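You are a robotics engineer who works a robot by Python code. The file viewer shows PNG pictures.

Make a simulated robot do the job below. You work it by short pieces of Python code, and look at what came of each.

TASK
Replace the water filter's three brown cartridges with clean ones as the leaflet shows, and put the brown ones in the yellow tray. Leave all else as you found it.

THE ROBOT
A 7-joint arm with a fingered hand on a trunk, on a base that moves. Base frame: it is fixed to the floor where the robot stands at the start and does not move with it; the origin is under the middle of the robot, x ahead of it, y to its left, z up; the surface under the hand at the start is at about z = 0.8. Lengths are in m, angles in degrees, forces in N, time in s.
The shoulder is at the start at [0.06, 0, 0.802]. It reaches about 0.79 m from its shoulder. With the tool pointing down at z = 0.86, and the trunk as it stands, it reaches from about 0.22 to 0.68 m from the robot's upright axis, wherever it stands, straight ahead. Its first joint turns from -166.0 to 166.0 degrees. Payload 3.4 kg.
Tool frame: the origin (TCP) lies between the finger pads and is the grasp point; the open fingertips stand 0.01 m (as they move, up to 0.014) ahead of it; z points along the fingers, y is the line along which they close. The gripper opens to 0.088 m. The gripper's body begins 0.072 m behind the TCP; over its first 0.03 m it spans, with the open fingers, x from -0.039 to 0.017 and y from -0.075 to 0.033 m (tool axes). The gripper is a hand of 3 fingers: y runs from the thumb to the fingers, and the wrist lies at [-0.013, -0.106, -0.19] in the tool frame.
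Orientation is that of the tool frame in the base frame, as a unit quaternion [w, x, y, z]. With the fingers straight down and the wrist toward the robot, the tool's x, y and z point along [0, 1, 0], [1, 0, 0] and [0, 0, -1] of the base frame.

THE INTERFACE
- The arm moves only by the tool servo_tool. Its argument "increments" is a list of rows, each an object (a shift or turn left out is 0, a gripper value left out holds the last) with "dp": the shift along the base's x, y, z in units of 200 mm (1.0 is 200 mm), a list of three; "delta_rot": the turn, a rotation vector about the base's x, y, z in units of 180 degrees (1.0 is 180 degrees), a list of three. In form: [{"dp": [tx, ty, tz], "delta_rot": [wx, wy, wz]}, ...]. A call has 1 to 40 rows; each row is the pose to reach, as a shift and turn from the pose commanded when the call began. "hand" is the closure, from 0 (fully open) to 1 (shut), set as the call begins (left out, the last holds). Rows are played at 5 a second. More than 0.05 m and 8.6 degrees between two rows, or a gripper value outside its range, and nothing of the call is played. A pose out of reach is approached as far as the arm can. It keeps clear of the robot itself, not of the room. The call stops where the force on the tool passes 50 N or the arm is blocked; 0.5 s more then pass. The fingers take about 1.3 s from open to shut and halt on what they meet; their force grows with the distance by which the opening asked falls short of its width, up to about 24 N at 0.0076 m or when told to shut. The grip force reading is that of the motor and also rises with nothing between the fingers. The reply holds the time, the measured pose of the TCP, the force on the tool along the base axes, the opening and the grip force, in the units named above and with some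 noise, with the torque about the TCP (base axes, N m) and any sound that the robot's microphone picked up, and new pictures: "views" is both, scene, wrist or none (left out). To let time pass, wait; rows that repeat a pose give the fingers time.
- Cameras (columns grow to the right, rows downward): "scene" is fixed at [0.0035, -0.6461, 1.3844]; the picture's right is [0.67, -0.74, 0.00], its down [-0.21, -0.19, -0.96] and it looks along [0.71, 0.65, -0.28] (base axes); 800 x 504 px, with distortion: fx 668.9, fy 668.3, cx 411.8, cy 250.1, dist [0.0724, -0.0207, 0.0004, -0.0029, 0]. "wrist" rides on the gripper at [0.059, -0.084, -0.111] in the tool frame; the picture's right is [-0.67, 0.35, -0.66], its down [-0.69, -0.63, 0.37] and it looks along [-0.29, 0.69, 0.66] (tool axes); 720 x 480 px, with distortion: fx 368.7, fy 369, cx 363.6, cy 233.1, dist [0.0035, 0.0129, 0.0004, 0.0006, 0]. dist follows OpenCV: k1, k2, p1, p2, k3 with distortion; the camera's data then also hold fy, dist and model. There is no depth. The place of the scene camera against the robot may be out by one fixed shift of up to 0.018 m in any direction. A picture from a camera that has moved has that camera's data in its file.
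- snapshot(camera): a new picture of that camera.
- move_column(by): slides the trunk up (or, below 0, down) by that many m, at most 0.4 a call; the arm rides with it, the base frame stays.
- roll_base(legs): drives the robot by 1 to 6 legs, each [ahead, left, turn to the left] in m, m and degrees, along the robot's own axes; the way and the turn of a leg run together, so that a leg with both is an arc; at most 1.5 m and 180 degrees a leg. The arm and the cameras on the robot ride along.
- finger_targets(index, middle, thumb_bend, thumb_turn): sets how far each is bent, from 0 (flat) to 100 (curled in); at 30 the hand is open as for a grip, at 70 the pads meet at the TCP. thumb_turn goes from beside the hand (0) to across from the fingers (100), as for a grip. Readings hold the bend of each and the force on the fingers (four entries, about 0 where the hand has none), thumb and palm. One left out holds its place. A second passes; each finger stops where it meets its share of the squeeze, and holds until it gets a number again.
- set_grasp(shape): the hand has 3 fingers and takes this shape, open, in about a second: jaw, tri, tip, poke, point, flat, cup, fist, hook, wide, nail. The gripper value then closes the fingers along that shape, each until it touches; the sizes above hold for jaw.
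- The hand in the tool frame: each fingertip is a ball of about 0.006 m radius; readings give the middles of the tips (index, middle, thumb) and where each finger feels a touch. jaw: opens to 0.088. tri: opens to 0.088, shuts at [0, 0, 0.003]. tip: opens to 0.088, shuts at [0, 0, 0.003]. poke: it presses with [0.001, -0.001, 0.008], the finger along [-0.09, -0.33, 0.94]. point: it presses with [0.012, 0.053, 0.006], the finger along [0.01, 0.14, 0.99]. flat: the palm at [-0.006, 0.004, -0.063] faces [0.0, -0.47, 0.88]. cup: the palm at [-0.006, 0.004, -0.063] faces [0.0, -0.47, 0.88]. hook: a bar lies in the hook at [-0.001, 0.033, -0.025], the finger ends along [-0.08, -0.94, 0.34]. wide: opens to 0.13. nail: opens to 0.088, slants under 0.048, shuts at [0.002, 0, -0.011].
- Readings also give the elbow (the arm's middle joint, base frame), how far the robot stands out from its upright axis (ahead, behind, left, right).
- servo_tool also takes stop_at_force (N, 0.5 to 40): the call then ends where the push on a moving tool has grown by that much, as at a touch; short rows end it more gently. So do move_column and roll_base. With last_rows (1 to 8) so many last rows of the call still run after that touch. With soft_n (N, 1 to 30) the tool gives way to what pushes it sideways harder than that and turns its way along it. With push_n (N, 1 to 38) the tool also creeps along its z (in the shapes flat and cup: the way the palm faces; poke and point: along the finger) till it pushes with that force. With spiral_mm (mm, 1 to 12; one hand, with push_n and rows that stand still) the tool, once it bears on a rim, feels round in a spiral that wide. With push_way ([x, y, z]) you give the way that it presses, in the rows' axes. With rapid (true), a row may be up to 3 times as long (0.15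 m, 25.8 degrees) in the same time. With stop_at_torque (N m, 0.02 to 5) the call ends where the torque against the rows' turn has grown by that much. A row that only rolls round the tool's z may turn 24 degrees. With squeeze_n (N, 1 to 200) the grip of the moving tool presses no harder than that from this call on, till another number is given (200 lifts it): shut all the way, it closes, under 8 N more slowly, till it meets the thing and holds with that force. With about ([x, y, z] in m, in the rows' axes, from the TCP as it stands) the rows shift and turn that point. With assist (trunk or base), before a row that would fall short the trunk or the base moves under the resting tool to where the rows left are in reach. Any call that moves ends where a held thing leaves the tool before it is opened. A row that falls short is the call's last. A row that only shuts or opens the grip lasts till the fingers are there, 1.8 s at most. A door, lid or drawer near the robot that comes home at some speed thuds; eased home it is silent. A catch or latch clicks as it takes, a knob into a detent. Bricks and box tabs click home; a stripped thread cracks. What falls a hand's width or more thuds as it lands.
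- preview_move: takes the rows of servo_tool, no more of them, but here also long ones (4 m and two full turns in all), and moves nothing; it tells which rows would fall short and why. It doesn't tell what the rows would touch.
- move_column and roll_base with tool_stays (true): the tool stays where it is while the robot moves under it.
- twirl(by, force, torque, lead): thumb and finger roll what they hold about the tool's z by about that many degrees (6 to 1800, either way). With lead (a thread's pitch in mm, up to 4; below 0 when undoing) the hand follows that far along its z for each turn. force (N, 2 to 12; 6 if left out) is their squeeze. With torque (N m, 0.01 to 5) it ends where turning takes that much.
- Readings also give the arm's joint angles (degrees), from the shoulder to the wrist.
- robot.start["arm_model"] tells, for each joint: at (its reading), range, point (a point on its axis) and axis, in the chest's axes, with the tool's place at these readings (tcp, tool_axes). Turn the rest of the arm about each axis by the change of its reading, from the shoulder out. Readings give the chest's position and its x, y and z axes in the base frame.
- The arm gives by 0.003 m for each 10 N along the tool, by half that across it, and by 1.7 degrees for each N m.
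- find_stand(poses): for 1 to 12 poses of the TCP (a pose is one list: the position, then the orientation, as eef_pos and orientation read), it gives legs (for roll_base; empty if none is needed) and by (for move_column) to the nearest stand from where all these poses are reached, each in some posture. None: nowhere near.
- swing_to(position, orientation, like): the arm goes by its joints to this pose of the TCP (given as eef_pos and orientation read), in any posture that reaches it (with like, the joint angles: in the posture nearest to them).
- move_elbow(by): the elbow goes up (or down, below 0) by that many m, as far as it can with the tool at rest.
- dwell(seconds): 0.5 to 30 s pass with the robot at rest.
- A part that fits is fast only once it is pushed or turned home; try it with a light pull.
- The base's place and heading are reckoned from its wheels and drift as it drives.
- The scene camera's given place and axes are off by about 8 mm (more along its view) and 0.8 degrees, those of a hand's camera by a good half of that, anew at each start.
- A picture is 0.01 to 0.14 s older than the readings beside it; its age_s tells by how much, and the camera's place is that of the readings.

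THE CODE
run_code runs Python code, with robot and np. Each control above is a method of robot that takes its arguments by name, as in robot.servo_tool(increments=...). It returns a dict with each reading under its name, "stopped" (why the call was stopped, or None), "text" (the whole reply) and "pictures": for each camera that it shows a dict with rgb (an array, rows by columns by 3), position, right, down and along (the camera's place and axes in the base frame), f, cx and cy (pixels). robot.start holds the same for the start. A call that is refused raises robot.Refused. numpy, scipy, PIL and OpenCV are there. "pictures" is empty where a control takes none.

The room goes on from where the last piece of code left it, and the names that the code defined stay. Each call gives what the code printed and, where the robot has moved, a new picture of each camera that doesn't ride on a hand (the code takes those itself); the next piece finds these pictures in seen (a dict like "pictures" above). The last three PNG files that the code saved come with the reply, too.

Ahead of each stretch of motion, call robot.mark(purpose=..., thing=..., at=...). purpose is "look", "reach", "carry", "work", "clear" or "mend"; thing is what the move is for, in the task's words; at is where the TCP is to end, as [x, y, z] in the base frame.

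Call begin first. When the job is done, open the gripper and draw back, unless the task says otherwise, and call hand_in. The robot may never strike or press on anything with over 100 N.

Request:
begin()

```text
The code runs in /workdir/runs/start0.
time_s: 0.0
eef_pos: [0.3737, 0.2024, 1.0904]
orientation: [0.0, 0.707, 0.707, 0.0]
ft_force: [0.8, -0.3, 0.6]
moment: [0.01, -0.03, -0.02]
gripper_width: 0.0876
gripper_force: 0.1
shape: jaw
bend: [30.0, 30.0, 30.0, 97.0]
finger forces: [0.1, 0.0, 0.1, 0.0, 0.1, 0.1]
fingertips: [[0.0048, 0.049, 0.0026], [-0.0084, 0.051, 0.0026], [-0.0004, -0.0495, 0.0015]]
joint angles: [-27.1, 6.6, 18.8, 44.2, -27.9, 100.0, 33.0]
elbow: [0.1097, 0.0384, 1.0583]
trunk travel left (down, up): [-0.275, 0.315]
robot x, y, heading: [-0.0014, 0.0008, 0.0]
stands out: [0.438, 0.245, 0.279, 0.236]
chest position: [-0.0002, -0.0, 0.8021]
chest axes: [[1.0, 0.0, 0.0005], [0.0, 1.0, -0.0008], [-0.0005, 0.0008, 1.0]]
at 0 s; pictures: scene
```

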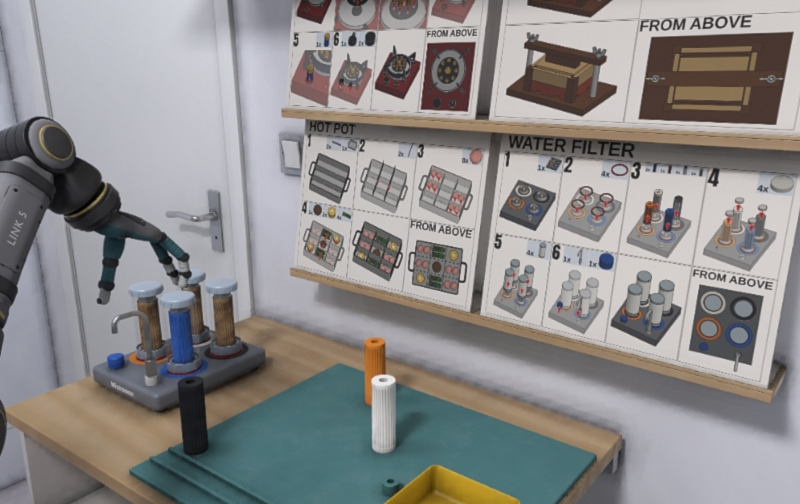

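```python
from PIL import Image
import cv2, json
print({k:(v if k not in('pictures',) else list(v.keys())) for k,v in robot.start.items()})
s=robot.snapshot(camera='scene')
print(s.keys())
w=robot.snapshot(camera='wrist')
P=s['pictures']['scene']; print({k:v for k,v in P.items() if k!='rgb'})
W=w['pictures']['wrist']; print({k:v for k,v in W.items() if k!='rgb'})
def crop(p,box,sc,name):
    im=Image.fromarray(p['rgb'] if isinstance(p,dict) else p).crop(box)
    im=im.resize((int(im.width*sc),int(im.height*sc)),Image.LANCZOS); im.save(name)
crop(P,(480,125,800,400),4,'leaf.png')
crop(P,(80,250,290,430),5,'filt.png')
Image.fromarray(W['rgb']).save('w.png')
```

```text
{'stopped': None, 'text': 'time_s: 0.0\neef_pos: [0.3737, 0.2024, 1.0904]\norientation: [0.0, 0.707, 0.707, 0.0]\nft_force: [0.8, -0.3, 0.6]\nmoment: [0.01, -0.03, -0.02]\ngripper_width: 0.0876\ngripper_force: 0.1\nshape: jaw\nbend: [30.0, 30.0, 30.0, 97.0]\nfinger forces: [0.1, 0.0, 0.1, 0.0, 0.1, 0.1]\nfingertips: [[0.0048, 0.049, 0.0026], [-0.0084, 0.051, 0.0026], [-0.0004, -0.0495, 0.0015]]\njoint angles: [-27.1, 6.6, 18.8, 44.2, -27.9, 100.0, 33.0]\nelbow: [0.1097, 0.0384, 1.0583]\ntrunk travel left (down, up): [-0.275, 0.315]\nrobot x, y, heading: [-0.0014, 0.0008, 0.0]\nstands out: [0.438, 0.245, 0.279, 0.236]\nchest position: [-0.0002, -0.0, 0.8021]\nchest axes: [[1.0, 0.0, 0.0005], [0.0, 1.0, -0.0008], [-0.0005, 0.0008, 1.0]]', 'time_s': 0.0, 'eef_pos': [0.3737, 0.2024, 1.0904], 'orientation': [0.0, 0.707, 0.707, 0.0], 'ft_force': [0.8, -0.3, 0.6], 'moment': [0.01, -0.03, -0.02], 'gripper_width': 0.0876, 'gripper_force': 0.1, 'shape': 'jaw', 'bend': [30.0, 30.0, 30.0, 97.0], 'finger forces': [0.1, 0.0, 0.1, 0.0, 0.1, 0.1], 'fingertips': [[0.0048, 0.049, 0.0026], [-0.0084, 0.051, 0.0026], [-0.0004,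 -0.0495, 0.0015]], 'joint angles': [-27.1, 6.6, 18.8, 44.2, -27.9, 100.0, 33.0], 'elbow': [0.1097, 0.0384, 1.0583], 'trunk travel left (down, up)': [-0.275, 0.315], 'robot x, y, heading': [-0.0014, 0.0008, 0.0], 'stands out': [0.438, 0.245, 0.279, 0.236], 'chest position': [-0.0002, -0.0, 0.8021], 'chest axes': [[1.0, 0.0, 0.0005], [0.0, 1.0, -0.0008], [-0.0005, 0.0008, 1.0]], 'pictures': ['scene', 'wrist'], 'arm_model': {'at': [-27.07, 6.61, 18.81, 44.24, -27.87, 99.99, 33.0], 'range': [[-164.0, 164.0], [-84.0, 118.0], [-147.0, 147.0], [2.0, 147.0], [-164.0, 164.0], [-115.0, 115.0], [-172.0, 172.0]], 'point': [[0.0604, -0.0005, -0.1532], [0.0604, -0.0007, 0.0003], [0.0685, 0.0033, 0.0779], [0.1109, 0.0372, 0.2552], [0.1517, 0.0742, 0.3448], [0.269, 0.1873, 0.4791], [0.3111, 0.1874, 0.4232]], 'axis': [[-0.0005, 0.0008, -1.0], [-0.455, 0.8905, 0.001], [0.103, 0.0515, 0.9933], [-0.7159, 0.6972, 0.0381], [0.5556, 0.5358, 0.6358], [-0.4351, 0.839, -0.3267], [0.6013, 0.0007, -0.799]], 'slides': [False, False, False, False, False, False, False], 'tcp': [0.3748, 0.2002, 0.2893], 'tool_axes': [[0.0001, 1.0, 0.0009], [1.0, -0.0001, -0.0006], [-0.0006, 0.0009, -1.0]]}}
dict_keys(['stopped', 'text', 'taken', 'pictures'])
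{'position': array([ 0.0035, -0.6461,  1.3844]), 'right': array([ 0.6733, -0.7393,  0.    ]), 'down': array([-0.2068, -0.1883, -0.9601]), 'along': array([ 0.7098,  0.6465, -0.2797]), 'f': 668.9, 'cx': 411.8, 'cy': 250.1, 'fy': 668.3, 'dist': array([ 0.0724, -0.0207,  0.0004, -0.0029,  0.    ]), 'model': 'radial', 'age_s': 0.032}
{'position': array([0.2896, 0.2612, 1.2012]), 'right': array([ 0.3473, -0.6687,  0.6574]), 'down': array([-0.6287, -0.6862, -0.3657]), 'along': array([ 0.6957, -0.2863, -0.6588]), 'f': 368.7, 'cx': 363.6, 'cy': 233.1, 'fy': 369.0, 'dist': array([0.0035, 0.0129, 0.0004, 0.0006, 0.    ]), 'model': 'radial', 'age_s': 0.033}
at 0 s; pictures: leaf.png, filt.png, w.png
```

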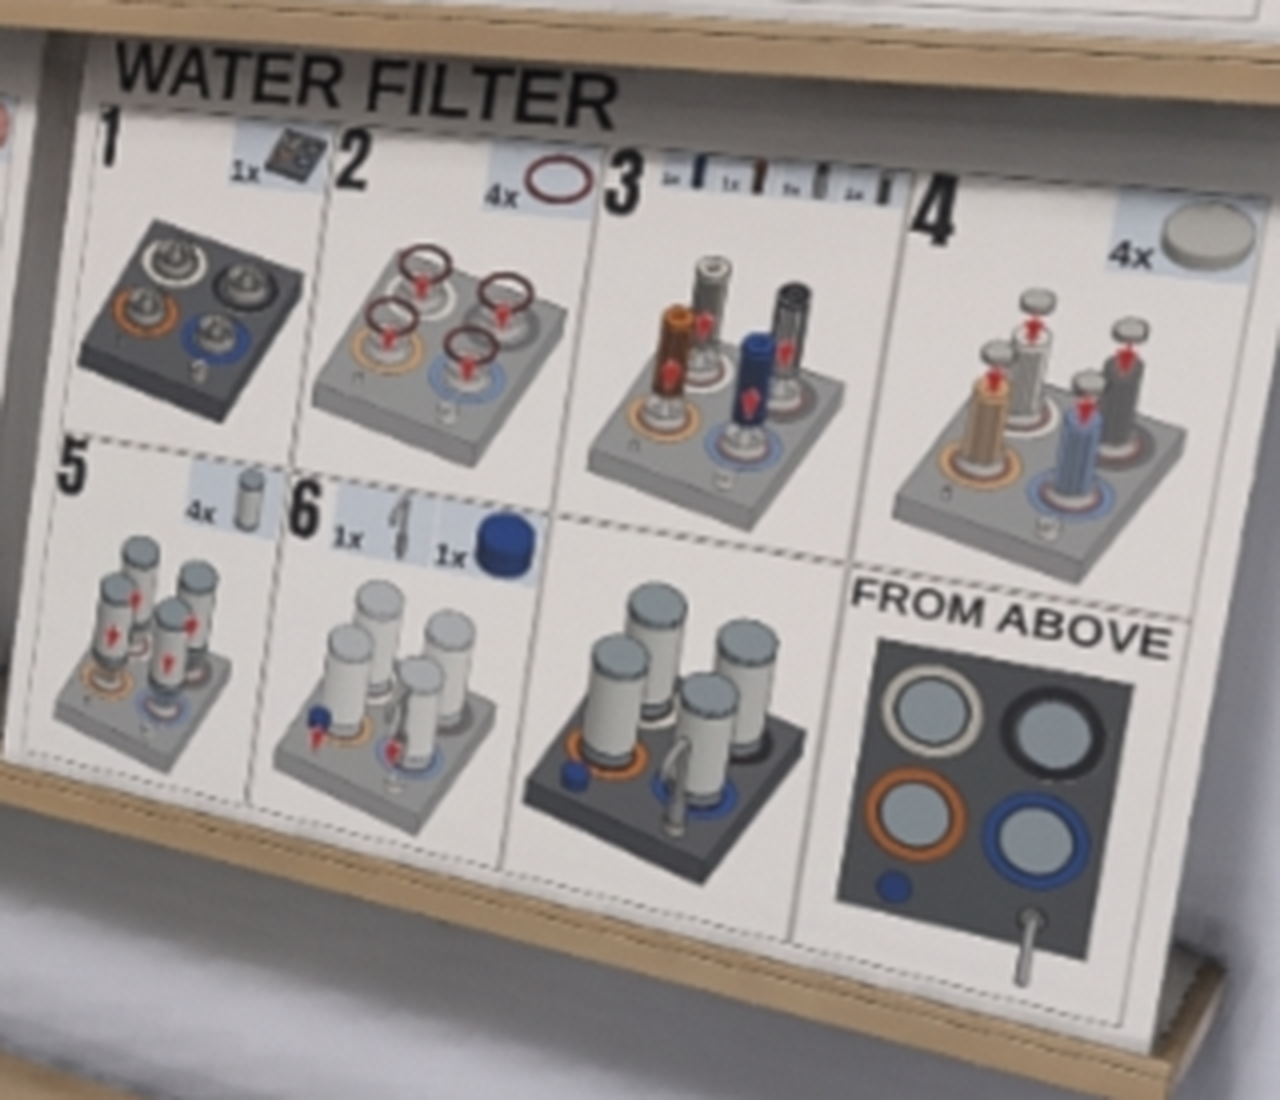

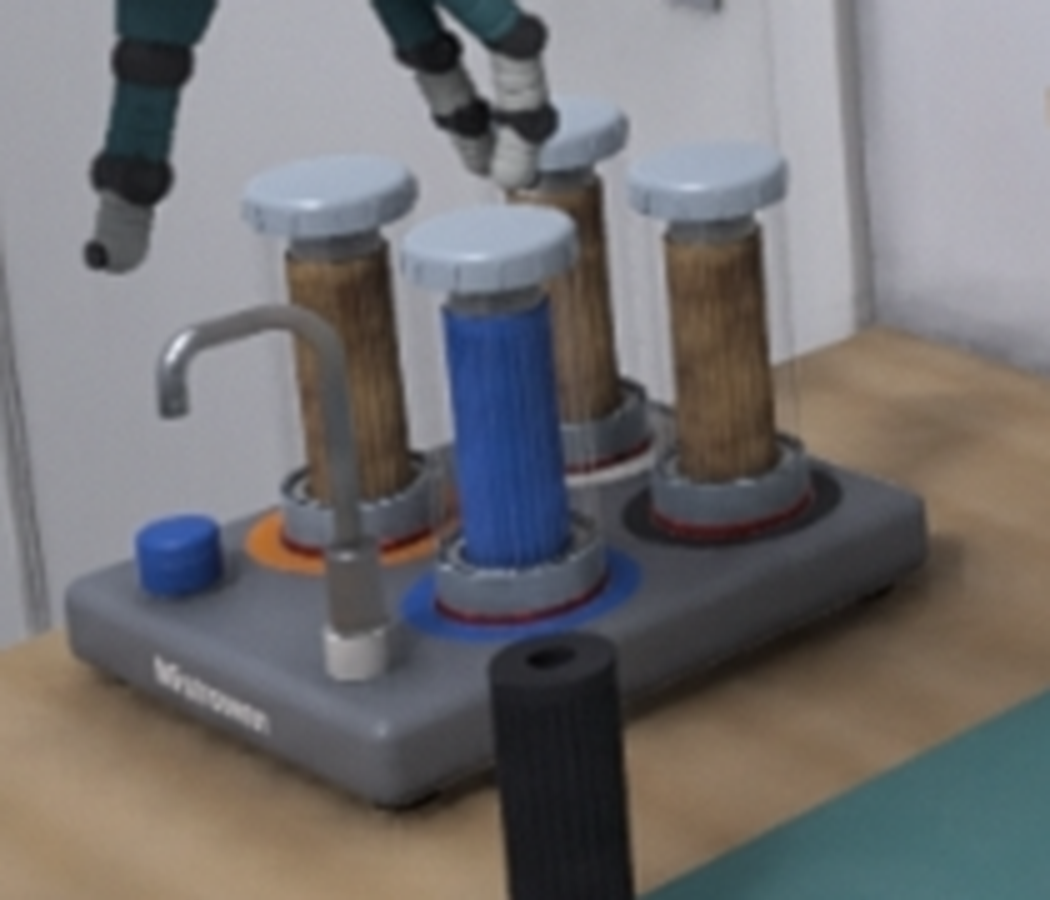

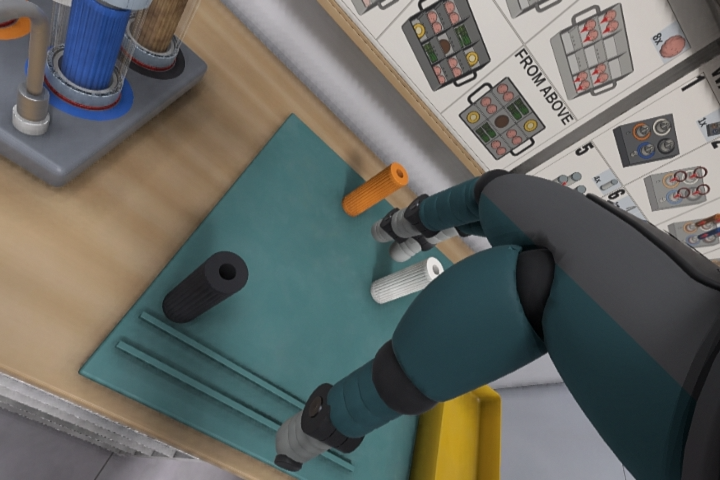

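```python
def avg(cam,n=8):
    ps=[robot.snapshot(camera=cam)['pictures'][cam] for _ in range(n)]
    p=dict(ps[0]); p['rgb']=np.mean([q['rgb'].astype(float) for q in ps],0).round().astype(np.uint8); return p
S0=avg('scene',12); W0=avg('wrist',12)
crop(S0,(110,260,260,400),8,'filt.png')
crop(W0,(0,0,240,200),5,'w.png')
crop(S0,(100,320,640,504),2.6,'mat.png')
```

```text
at 0 s; pictures: filt.png, w.png, mat.png
```

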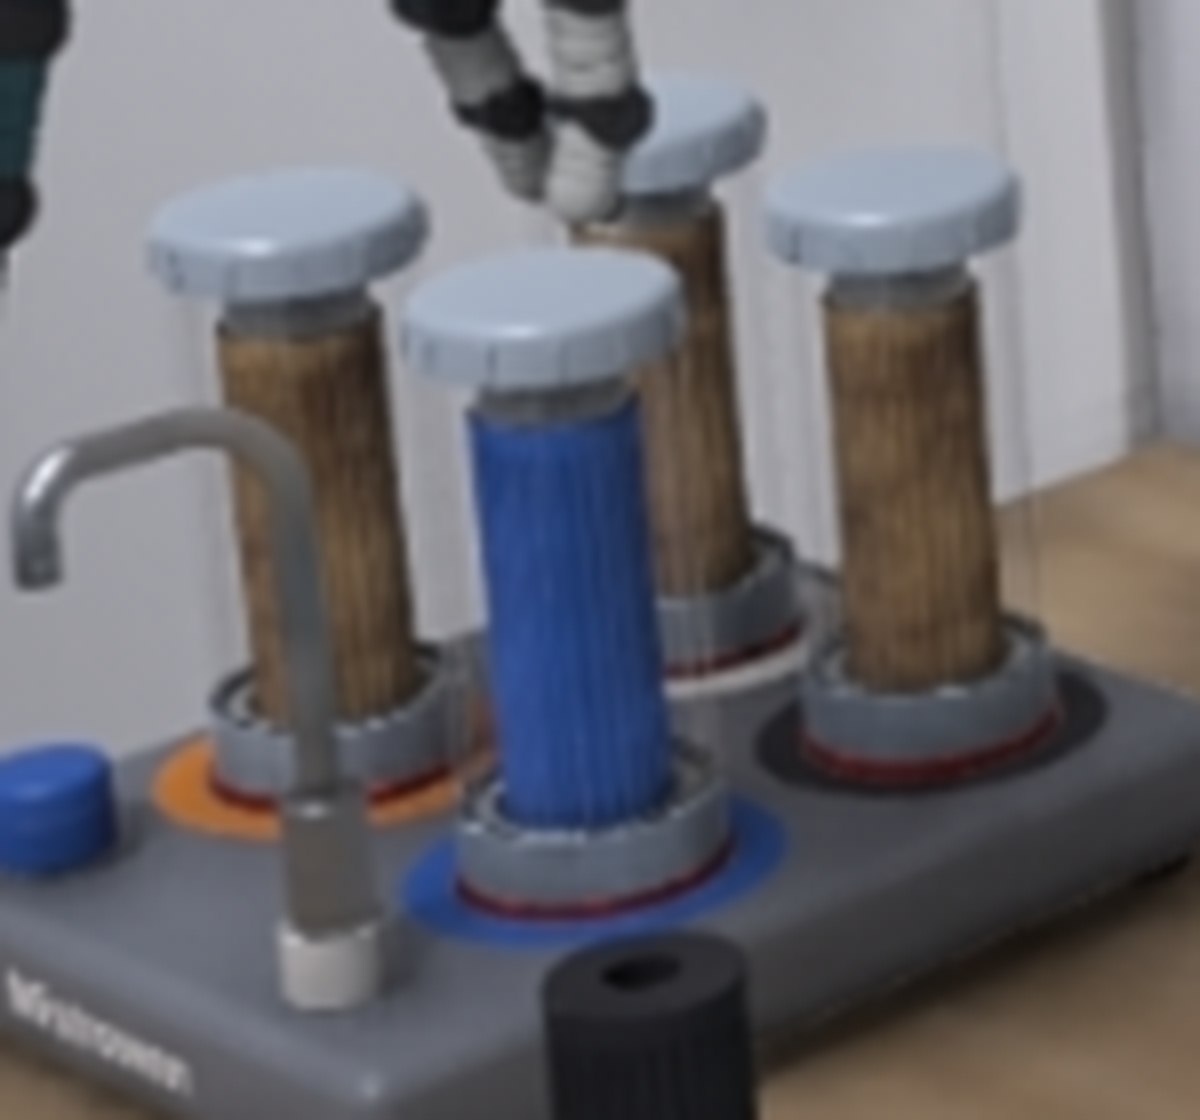

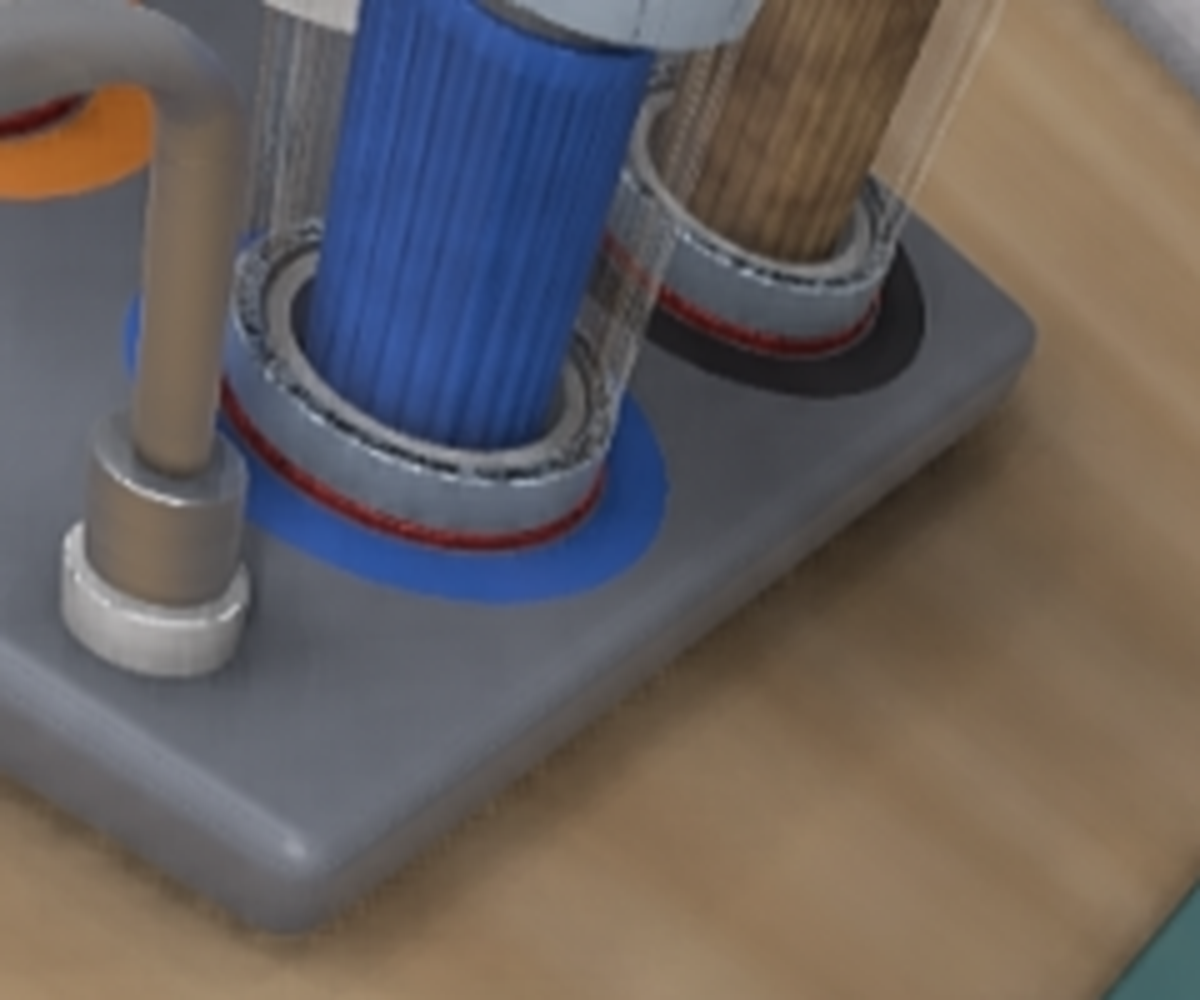

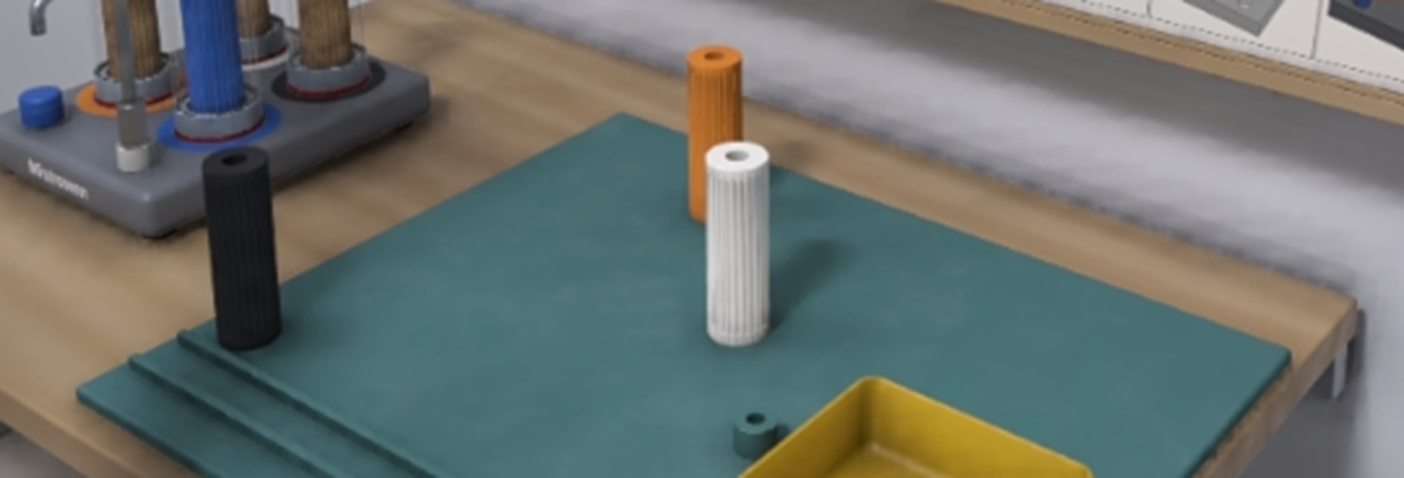

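```python
def Kd(p):
    return np.array([[p['f'],0,p['cx']],[0,p.get('fy',p['f']),p['cy']],[0,0,1.]]), np.array(p['dist'],float)
def Rm(p): return np.array([p['right'],p['down'],p['along']],float)
def ray(p,uv):
    K,d=Kd(p); n=cv2.undistortPoints(np.array([[uv]],float),K,d)[0,0]
    v=Rm(p).T@np.array([n[0],n[1],1.]); return np.array(p['position'],float),v/np.linalg.norm(v)
def onz(p,uv,z):
    o,v=ray(p,uv); return o+v*(z-o[2])/v[2]
def proj(p,X):
    K,d=Kd(p); X=np.atleast_2d(X); c=(X-p['position'])@Rm(p).T
    return cv2.projectPoints(c,np.zeros(3),np.zeros(3),K,d)[0][:,0]
def tri(*a):
    A=np.zeros((3,3));b=np.zeros(3);rs=[ray(p,uv) for p,uv in a]
    for o,v in rs:
        M=np.eye(3)-np.outer(v,v);A+=M;b+=M@o
    X=np.linalg.solve(A,b); return X.round(4),[round(float(np.linalg.norm(np.cross(X-o,v))),4) for o,v in rs]
from PIL import ImageDraw
def grid(p,box,sc,name,step=10,pts=None):
    im=Image.fromarray(p['rgb']).crop(box); im=im.resize((int(im.width*sc),int(im.height*sc)),Image.BICUBIC)
    d=ImageDraw.Draw(im)
    if step:
      for x in range((box[0]//step+1)*step,box[2],step):
        X=(x+.5-box[0])*sc; d.line([X,0,X,8],fill=(255,0,0)); d.text((X+2,8),str(x),fill=(255,0,0))
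        for y in range((box[1]//step+1)*step,box[3],step):
            Y=(y+.5-box[1])*sc; d.ellipse([X-1,Y-1,X+1,Y+1],fill=(255,0,0))
      for y in range((box[1]//step+1)*step,box[3],step):
        Y=(y+.5-box[1])*sc; d.text((2,Y-5),str(y),fill=(255,0,0))
    if pts is not None:
        for u,v in pts:
            X=(u+.5-box[0])*sc;Y=(v+.5-box[1])*sc; d.ellipse([X-1,Y-1,X+1,Y+1],fill=(0,255,0))
    im.save(name)
grid(W0,(60,90,520,480),3,'w.png',20)
grid(S0,(110,320,460,504),4,'s.png',20)
print('black top',tri((S0,(190.3,381.3)),(W0,(227,271))))
print('orange top',tri((S0,(374.8,341)),(W0,(401,174))))
print('white top',tri((S0,(383.3,379.6)),(W0,(436,269))))
print('mat far-left',tri((S0,(338.5,363)),(W0,(293,114))))
print('mat near-left',tri((S0,(129.5,470.5)),(W0,(80,371))))
```

```text
black top (array([0.4563, 0.225 , 0.905 ]), [0.0075, 0.0075])
orange top (array([0.7539, 0.1251, 0.9052]), [0.0016, 0.0016])
white top (array([0.657 , 0.0088, 0.9081]), [0.0019, 0.0019])
mat far-left (array([0.8205, 0.3012, 0.7806]), [0.0037, 0.0037])
mat near-left (array([0.3609, 0.2491, 0.7921]), [0.0091, 0.0091])
at 0 s; pictures: w.png, s.png
```

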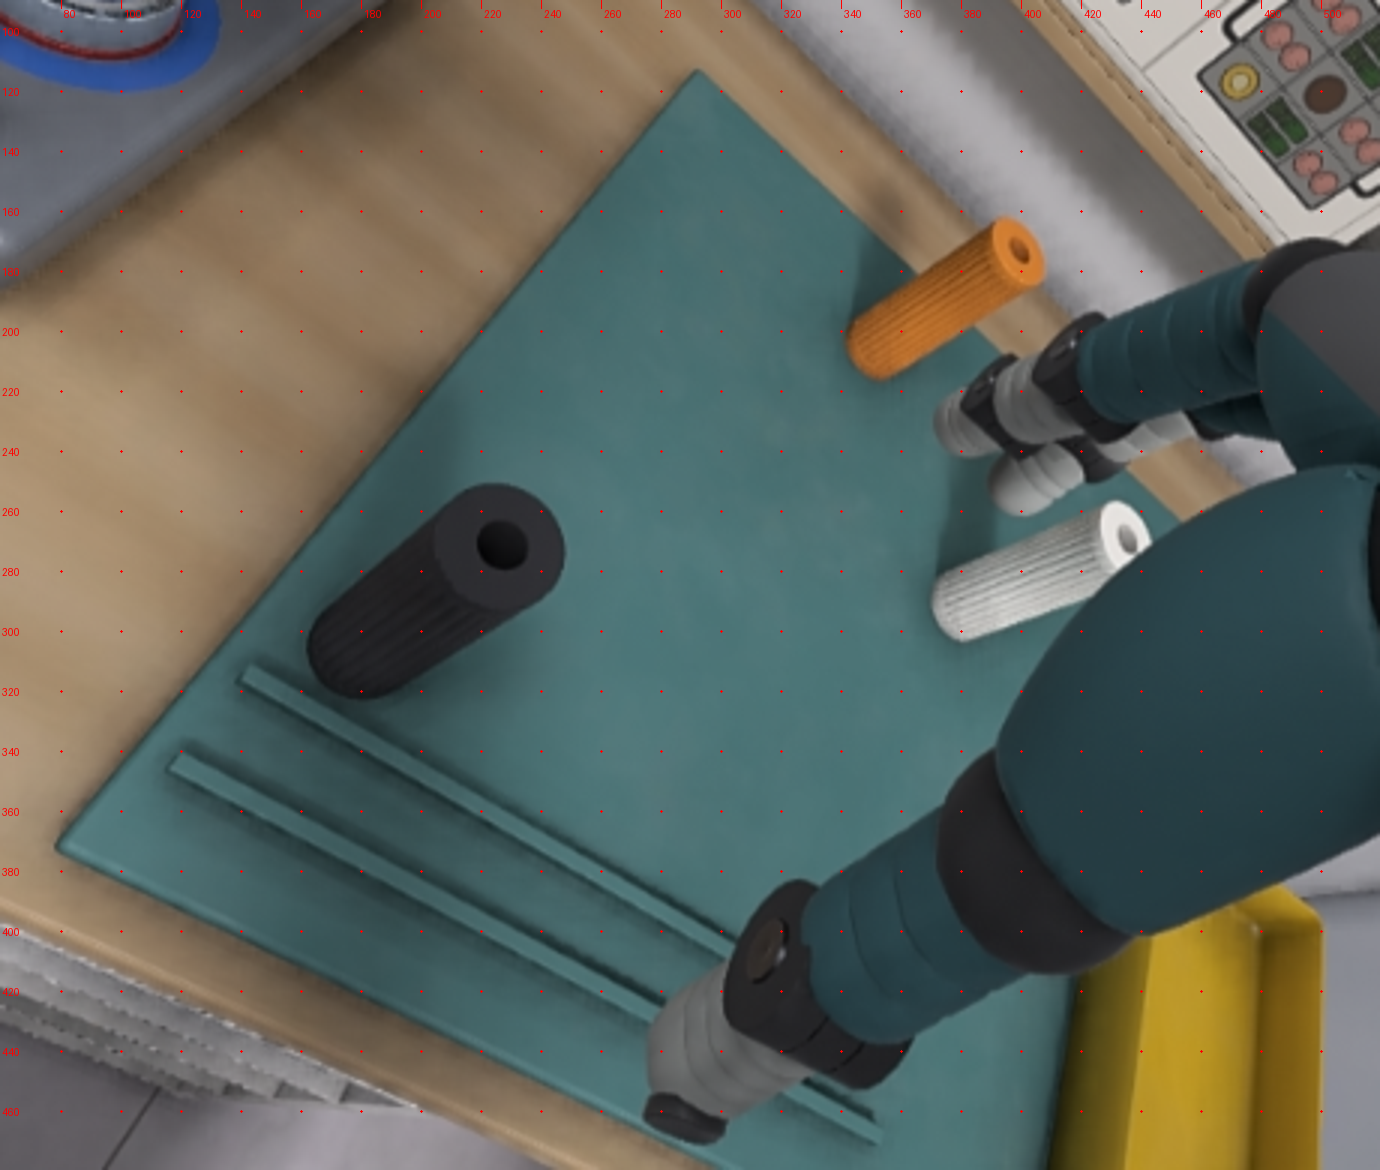

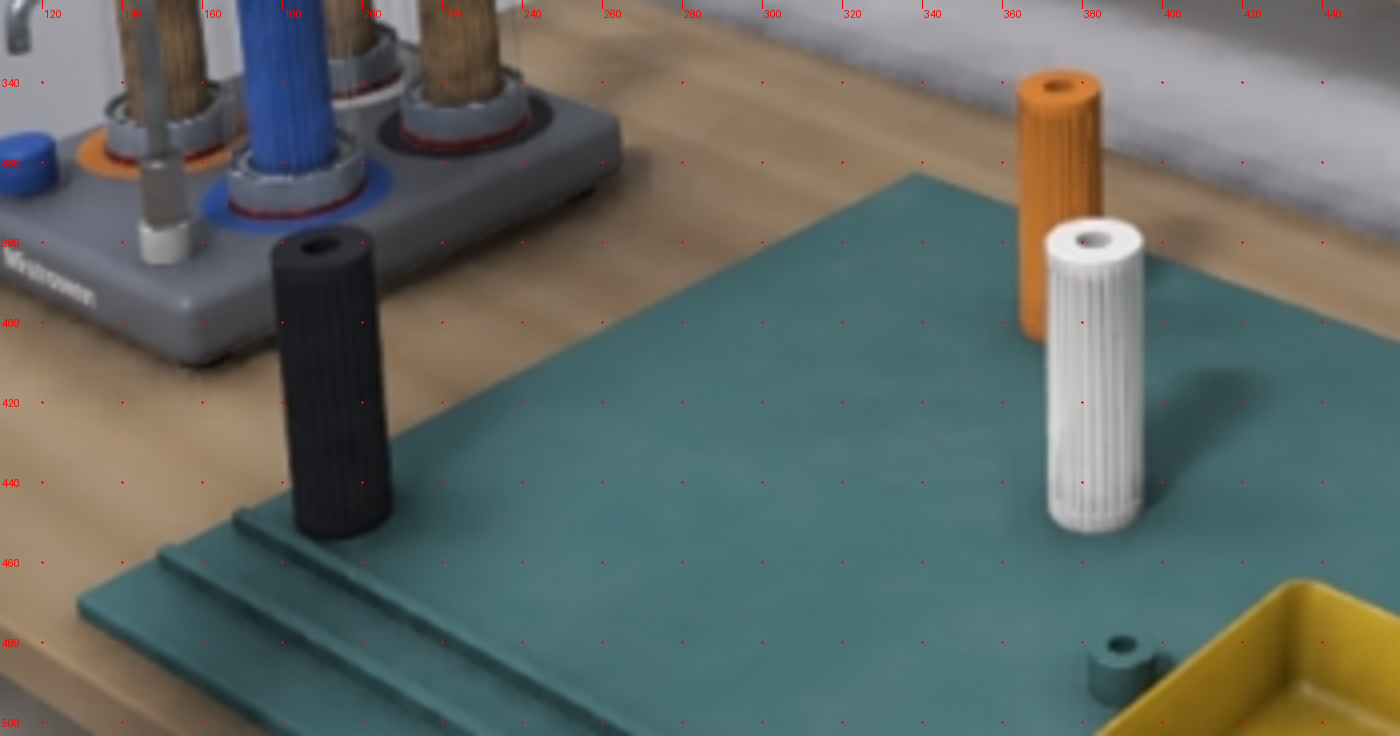

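```python
grid(W0,(0,0,220,200),5.5,'w.png',10)
grid(S0,(85,240,275,420),6.5,'s.png',10)
grid(W0,(300,0,720,260),3,'w2.png',20)
```

```text
at 0 s; pictures: w.png, s.png, w2.png
```

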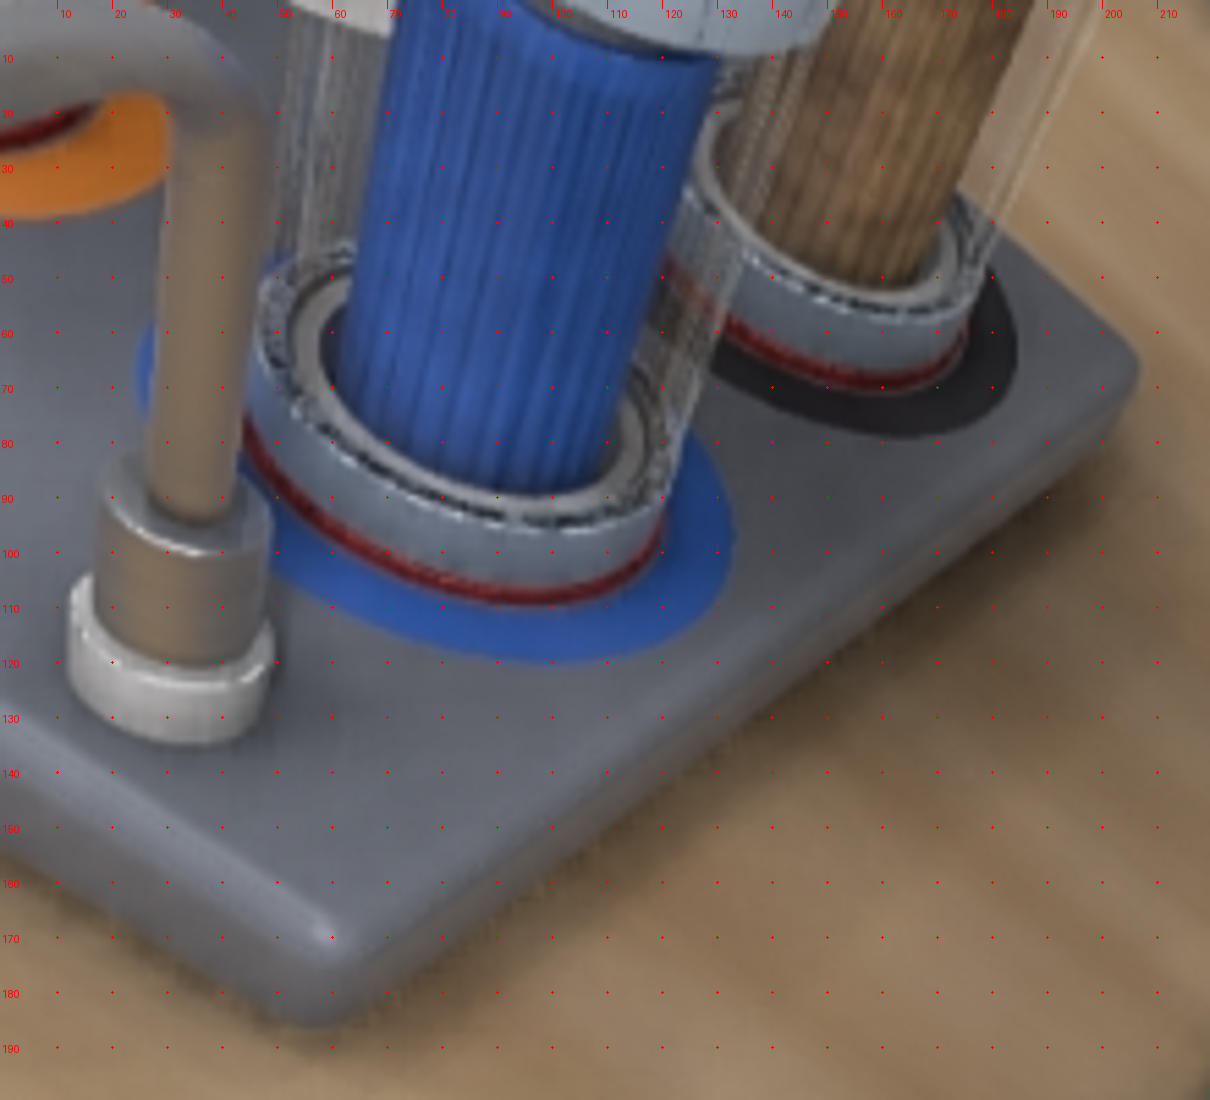

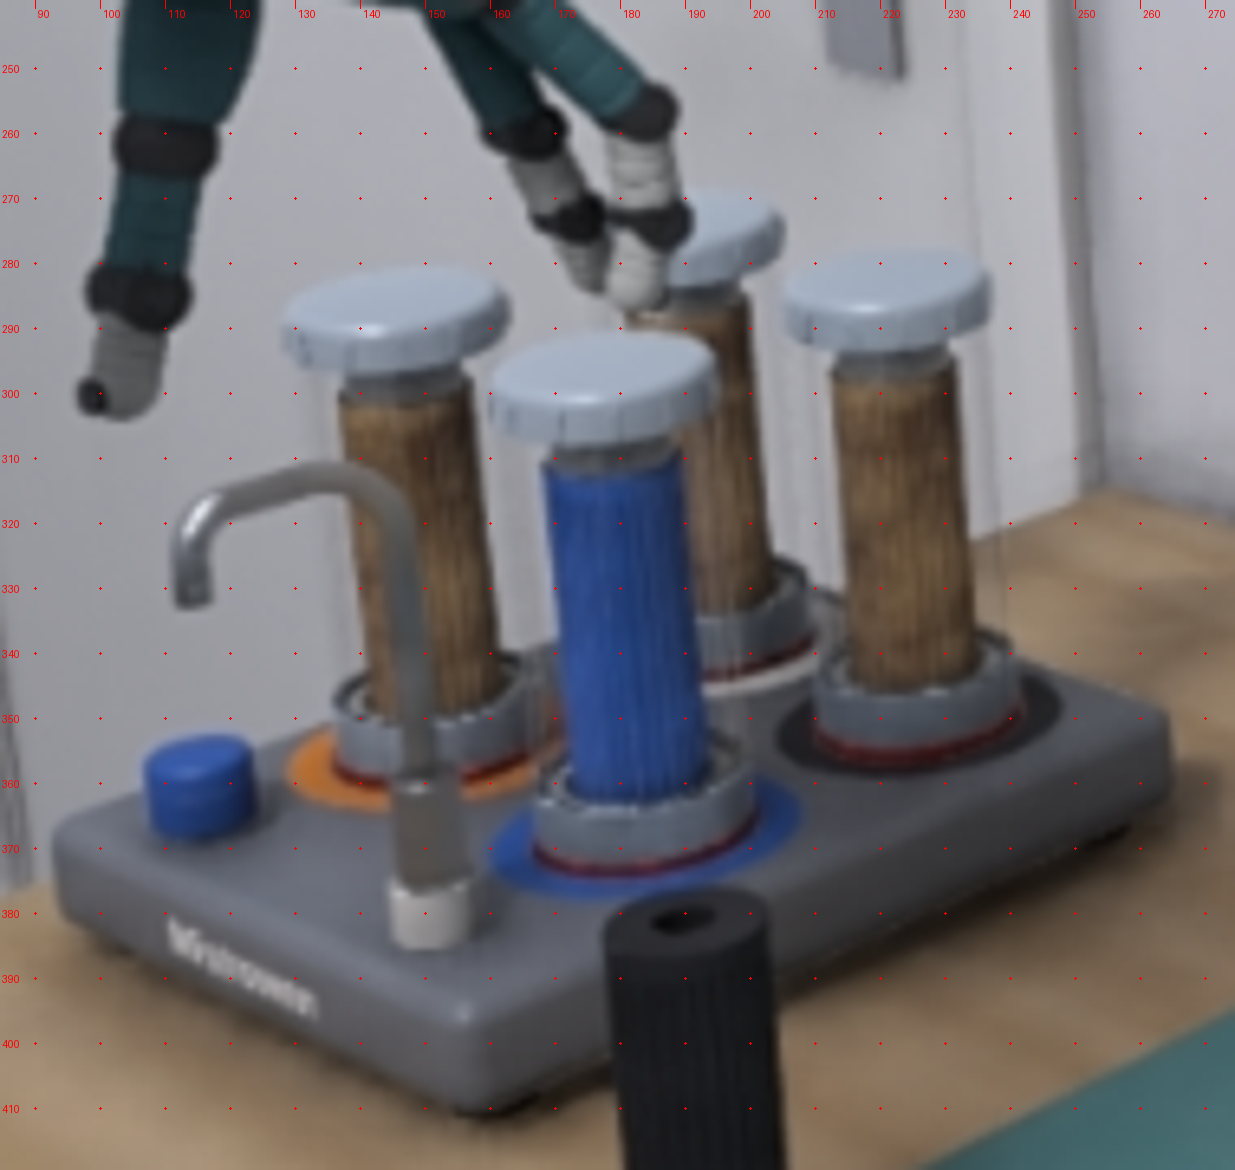

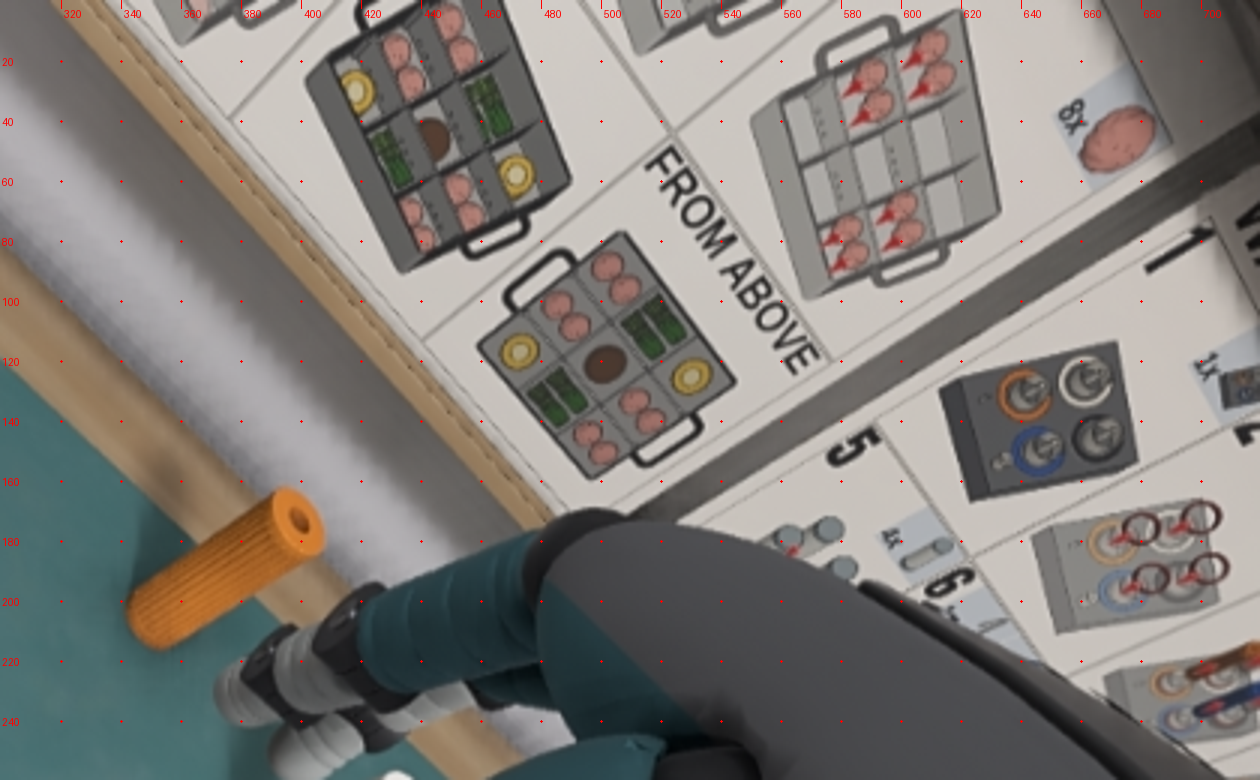

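```python
from scipy.spatial.transform import Rotation as Rot
def q2R(q): return Rot.from_quat([q[1],q[2],q[3],q[0]]).as_matrix()
def R2q(R):
    q=Rot.from_matrix(R).as_quat(); return [float(q[3]),float(q[0]),float(q[1]),float(q[2])]
st=robot.start
tips0=np.array(st['eef_pos'])+np.array(st['fingertips'])@q2R(st['orientation']).T
print(tips0, proj(S0,tips0), proj(W0,tips0))
grid(S0,(340,140,580,330),5.5,'s.png',10)
grid(W0,(240,180,460,480),4,'w.png',10,proj(W0,tips0))
```

```text
[[0.4227 0.2072 1.0878]
 [0.4247 0.194  1.0878]
 [0.3242 0.202  1.0889]] [[158.37151941 277.27268558]
 [164.68284872 278.98063299]
 [ 85.1251808  295.90457629]] [[379.30869342 222.69258754]
 [397.56198054 238.29662693]
 [292.24555576 425.94350513]]
at 0 s; pictures: s.png, w.png
```

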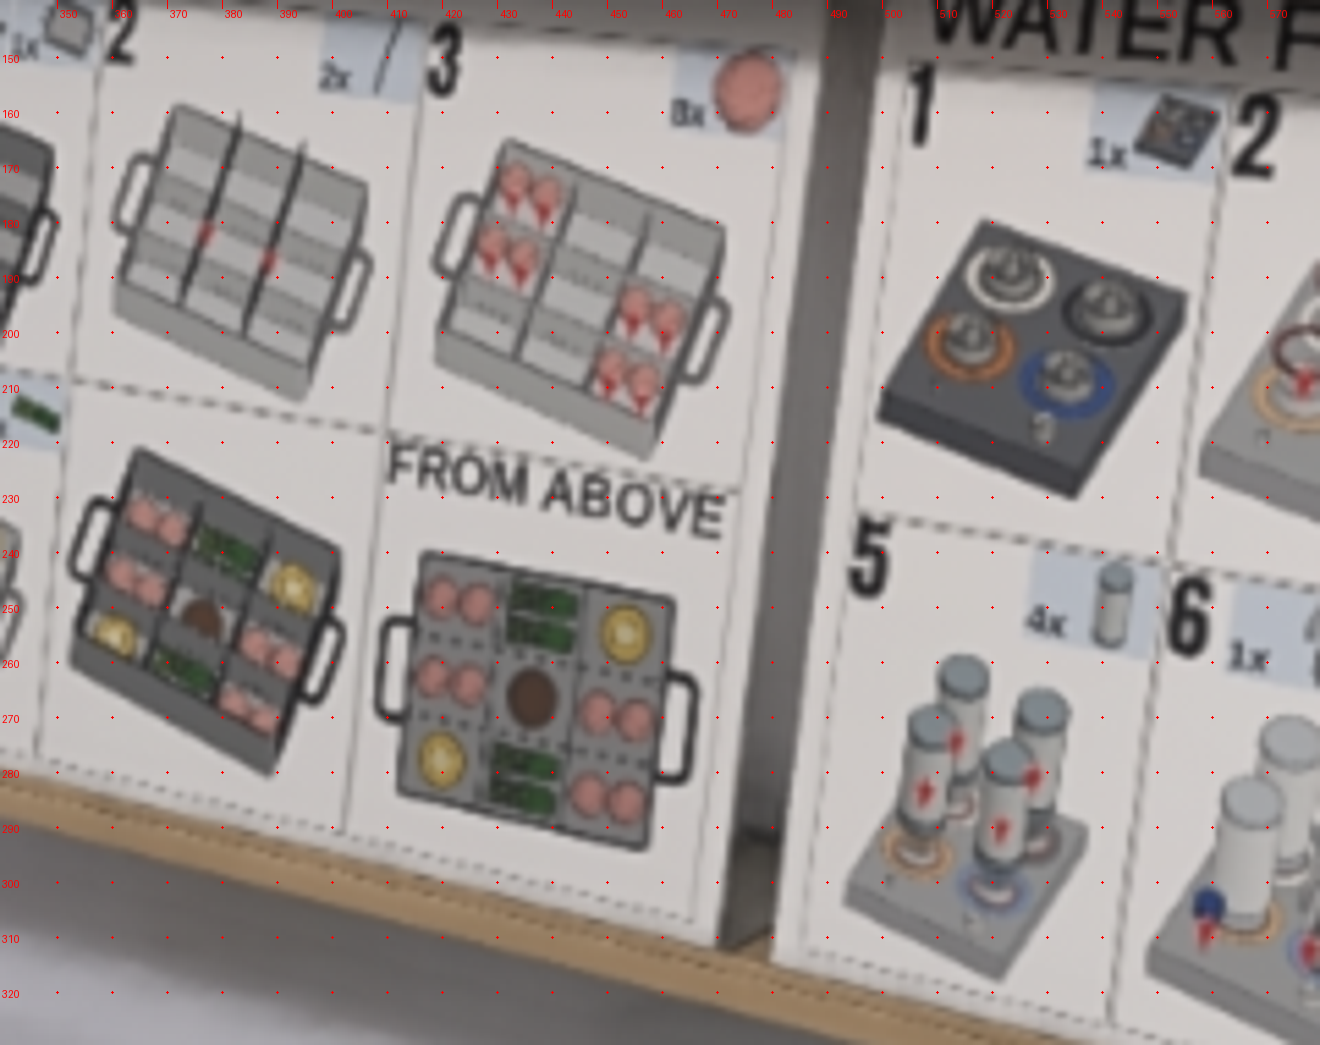

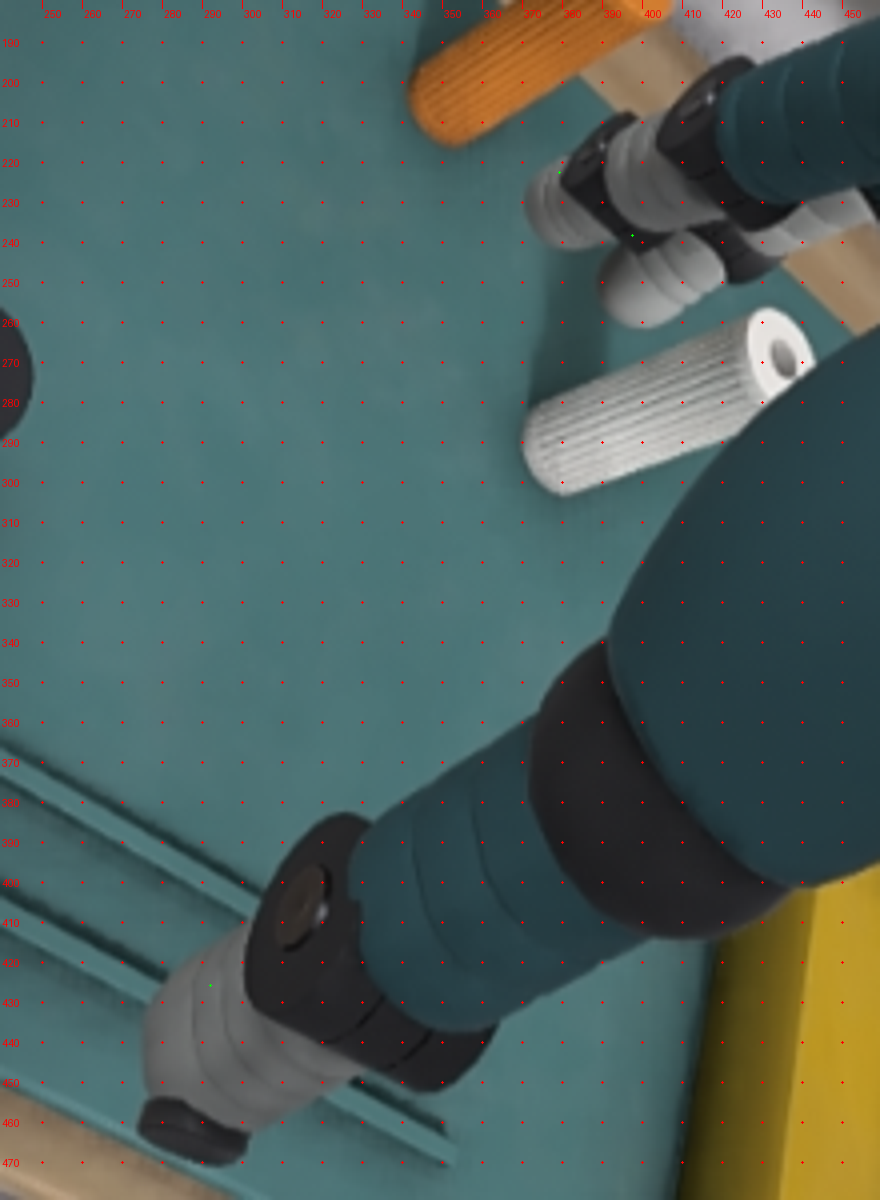

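```python
from scipy.optimize import least_squares
views={'S0':('scene',S0),'W0':('wrist',W0)}
obs={ # name: {view: uv}
'blk':{'S0':(189.5,380.8),'W0':(227,271)},
'org':{'S0':(374,341),'W0':(399.3,173.3)},
'wht':{'S0':(382.7,379.2),'W0':(435.3,268.7)},
'matFL':{'S0':(338.5,362.5),'W0':(292.2,112.5)},
'matNL':{'S0':(129,470),'W0':(78,371.5)},
'r1':{'S0':(151,457),'W0':(118,343.5)},
'r2':{'S0':(170,447.5),'W0':(141.5,314)},
'hp0':{'S0':(436.2,266.4),'W0':(501,120.8)},
'hp1':{'S0':(453.2,254.8),'W0':(530.2,125)},
'hp2':{'S0':(419.7,277.7),'W0':(472.8,116.6)},
'hp3':{'S0':(392.8,246.3),'W0':(471.7,58)},
'hp4':{'S0':(360.3,255.2),'W0':(418.2,30)},
'hp5':{'S0':(475.4,156),'W0':(672.2,45.8)},
'wf1':{'S0':(535,230.2),'W0':(623,166.5)},
'wf2':{'S0':(518.5,179.3),'W0':(671.5,113.3)},
'wf3':{'S0':(555.4,193),'W0':(678.7,153.3)},
}
known=[('S0',tips0[0],(175.5,280),1.0),('S0',tips0[1],(182,282.5),1.0),('S0',tips0[2],(103.5,298.5),1.0),
       ('W0',tips0[0],(382,230.5),2.5),('W0',tips0[1],(400,250),2.),('W0',tips0[2],(294,443),3.5)]
def corr(p,c):
    R=Rm(p); U,_,Vt=np.linalg.svd(R); R=U@Vt
    q=dict(p); q['position']=np.array(p['position'])+R.T@c[:3]
    R2=Rot.from_rotvec(c[3:]).as_matrix()@R
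    q['right'],q['down'],q['along']=R2; return q
CAL={'scene':np.zeros(6),'wrist':np.zeros(6)}
def C(v):
    k,p=views[v]; return corr(p,CAL[k])
PT={}
extra=[]
def ba(verbose=True):
    names=list(obs); 
    x0=np.r_[CAL['scene'],CAL['wrist'],np.concatenate([tri(*[(C(v),uv) for v,uv in obs[n].items()])[0] for n in names])]
    def res(x,det=False):
        cs={v:corr(p,x[:6] if k=='scene' else x[6:12]) for v,(k,p) in views.items()}
        r=[x[:3]/0.013,x[3:6]/np.radians(0.6),x[6:9]/0.003,x[9:12]/np.radians(0.4)]
        X={n:x[12+3*i:15+3*i] for i,n in enumerate(names)}
        for n in names:
            for v,uv in obs[n].items():
                e=(proj(cs[v],X[n])[0]-uv); r.append(e/0.6)
                if det and np.abs(e).max()>0.9: print('  ',n,v,e.round(1))
        for v,Xk,uv,s in known:
            e=proj(cs[v],Xk)[0]-uv; r.append(e/s)
            if det: print('  known',v,e.round(1))
        for f in extra: r.append(np.atleast_1d(f(X)))
        return np.concatenate(r)
    o=least_squares(res,x0,loss='soft_l1',f_scale=2,x_scale=0.01)
    CAL['scene']=o.x[:6];CAL['wrist']=o.x[6:12]
    for i,n in enumerate(names): PT[n]=o.x[12+3*i:15+3*i]
    if verbose:
        res(o.x,True); print('cost',o.cost)
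        cov=np.linalg.inv(o.jac.T@o.jac); sd=np.sqrt(np.diag(cov))
        for k in CAL: print(k,(CAL[k][:3]*1000).round(1),np.degrees(CAL[k][3:]).round(2))
        for i,n in enumerate(names): print(n,PT[n].round(4),(sd[12+3*i:15+3*i]*1000).round(1))
extra.append(lambda X:np.array([X['blk'][2]-X['org'][2],X['blk'][2]-X['wht'][2],X['matFL'][2]-X['matNL'][2]])/0.001)
ba()
```

```text
known S0 [-0.2  0.5]
  known S0 [-0.4 -0.2]
  known S0 [-0.2  0.2]
  known W0 [-0.3  1.7]
  known W0 [-0.  -2.4]
  known W0 [ 1.8 -1.1]
cost 5.1666326337086526
scene [-10.4  -1.8   2.6] [-0.32  0.75  0.41]
wrist [-1.1 -4.4  0.5] [-0.11  0.02 -0.06]
blk [0.4436 0.2326 0.9193] [1.3 1.2 1.9]
org [0.7322 0.1386 0.919 ] [4.  2.3 2. ]
wht [0.6426 0.0252 0.9194] [3.1 2.3 2. ]
matFL [0.7933 0.3062 0.8026] [5.3 3.1 3. ]
matNL [0.3528 0.2571 0.8026] [1.5 1.7 2.9]
r1 [0.3829 0.2503 0.8122] [1.5 1.6 2.8]
r2 [0.4133 0.2536 0.8119] [1.7 1.7 2.8]
hp0 [0.8372 0.0904 1.0398] [4.9 2.7 1.8]
hp1 [0.8448 0.0591 1.0658] [4.9 2.8 1.8]
hp2 [0.829  0.1214 1.0143] [4.9 2.6 1.9]
hp3 [0.8293 0.1885 1.0586] [4.9 2.6 1.7]
hp4 [0.816  0.2616 1.0296] [5.  2.7 1.8]
hp5 [0.8768 0.0425 1.232 ] [5.  3.1 2.2]
wf1 [ 0.8725 -0.0824  1.1284] [5.2 3.5 2.1]
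wf2 [ 0.8808 -0.0416  1.2028] [5.1 3.4 2.2]
wf3 [ 0.8857 -0.1065  1.1889] [5.3 3.7 2.3]
at 0 s; pictures: none, as the robot has not moved
```

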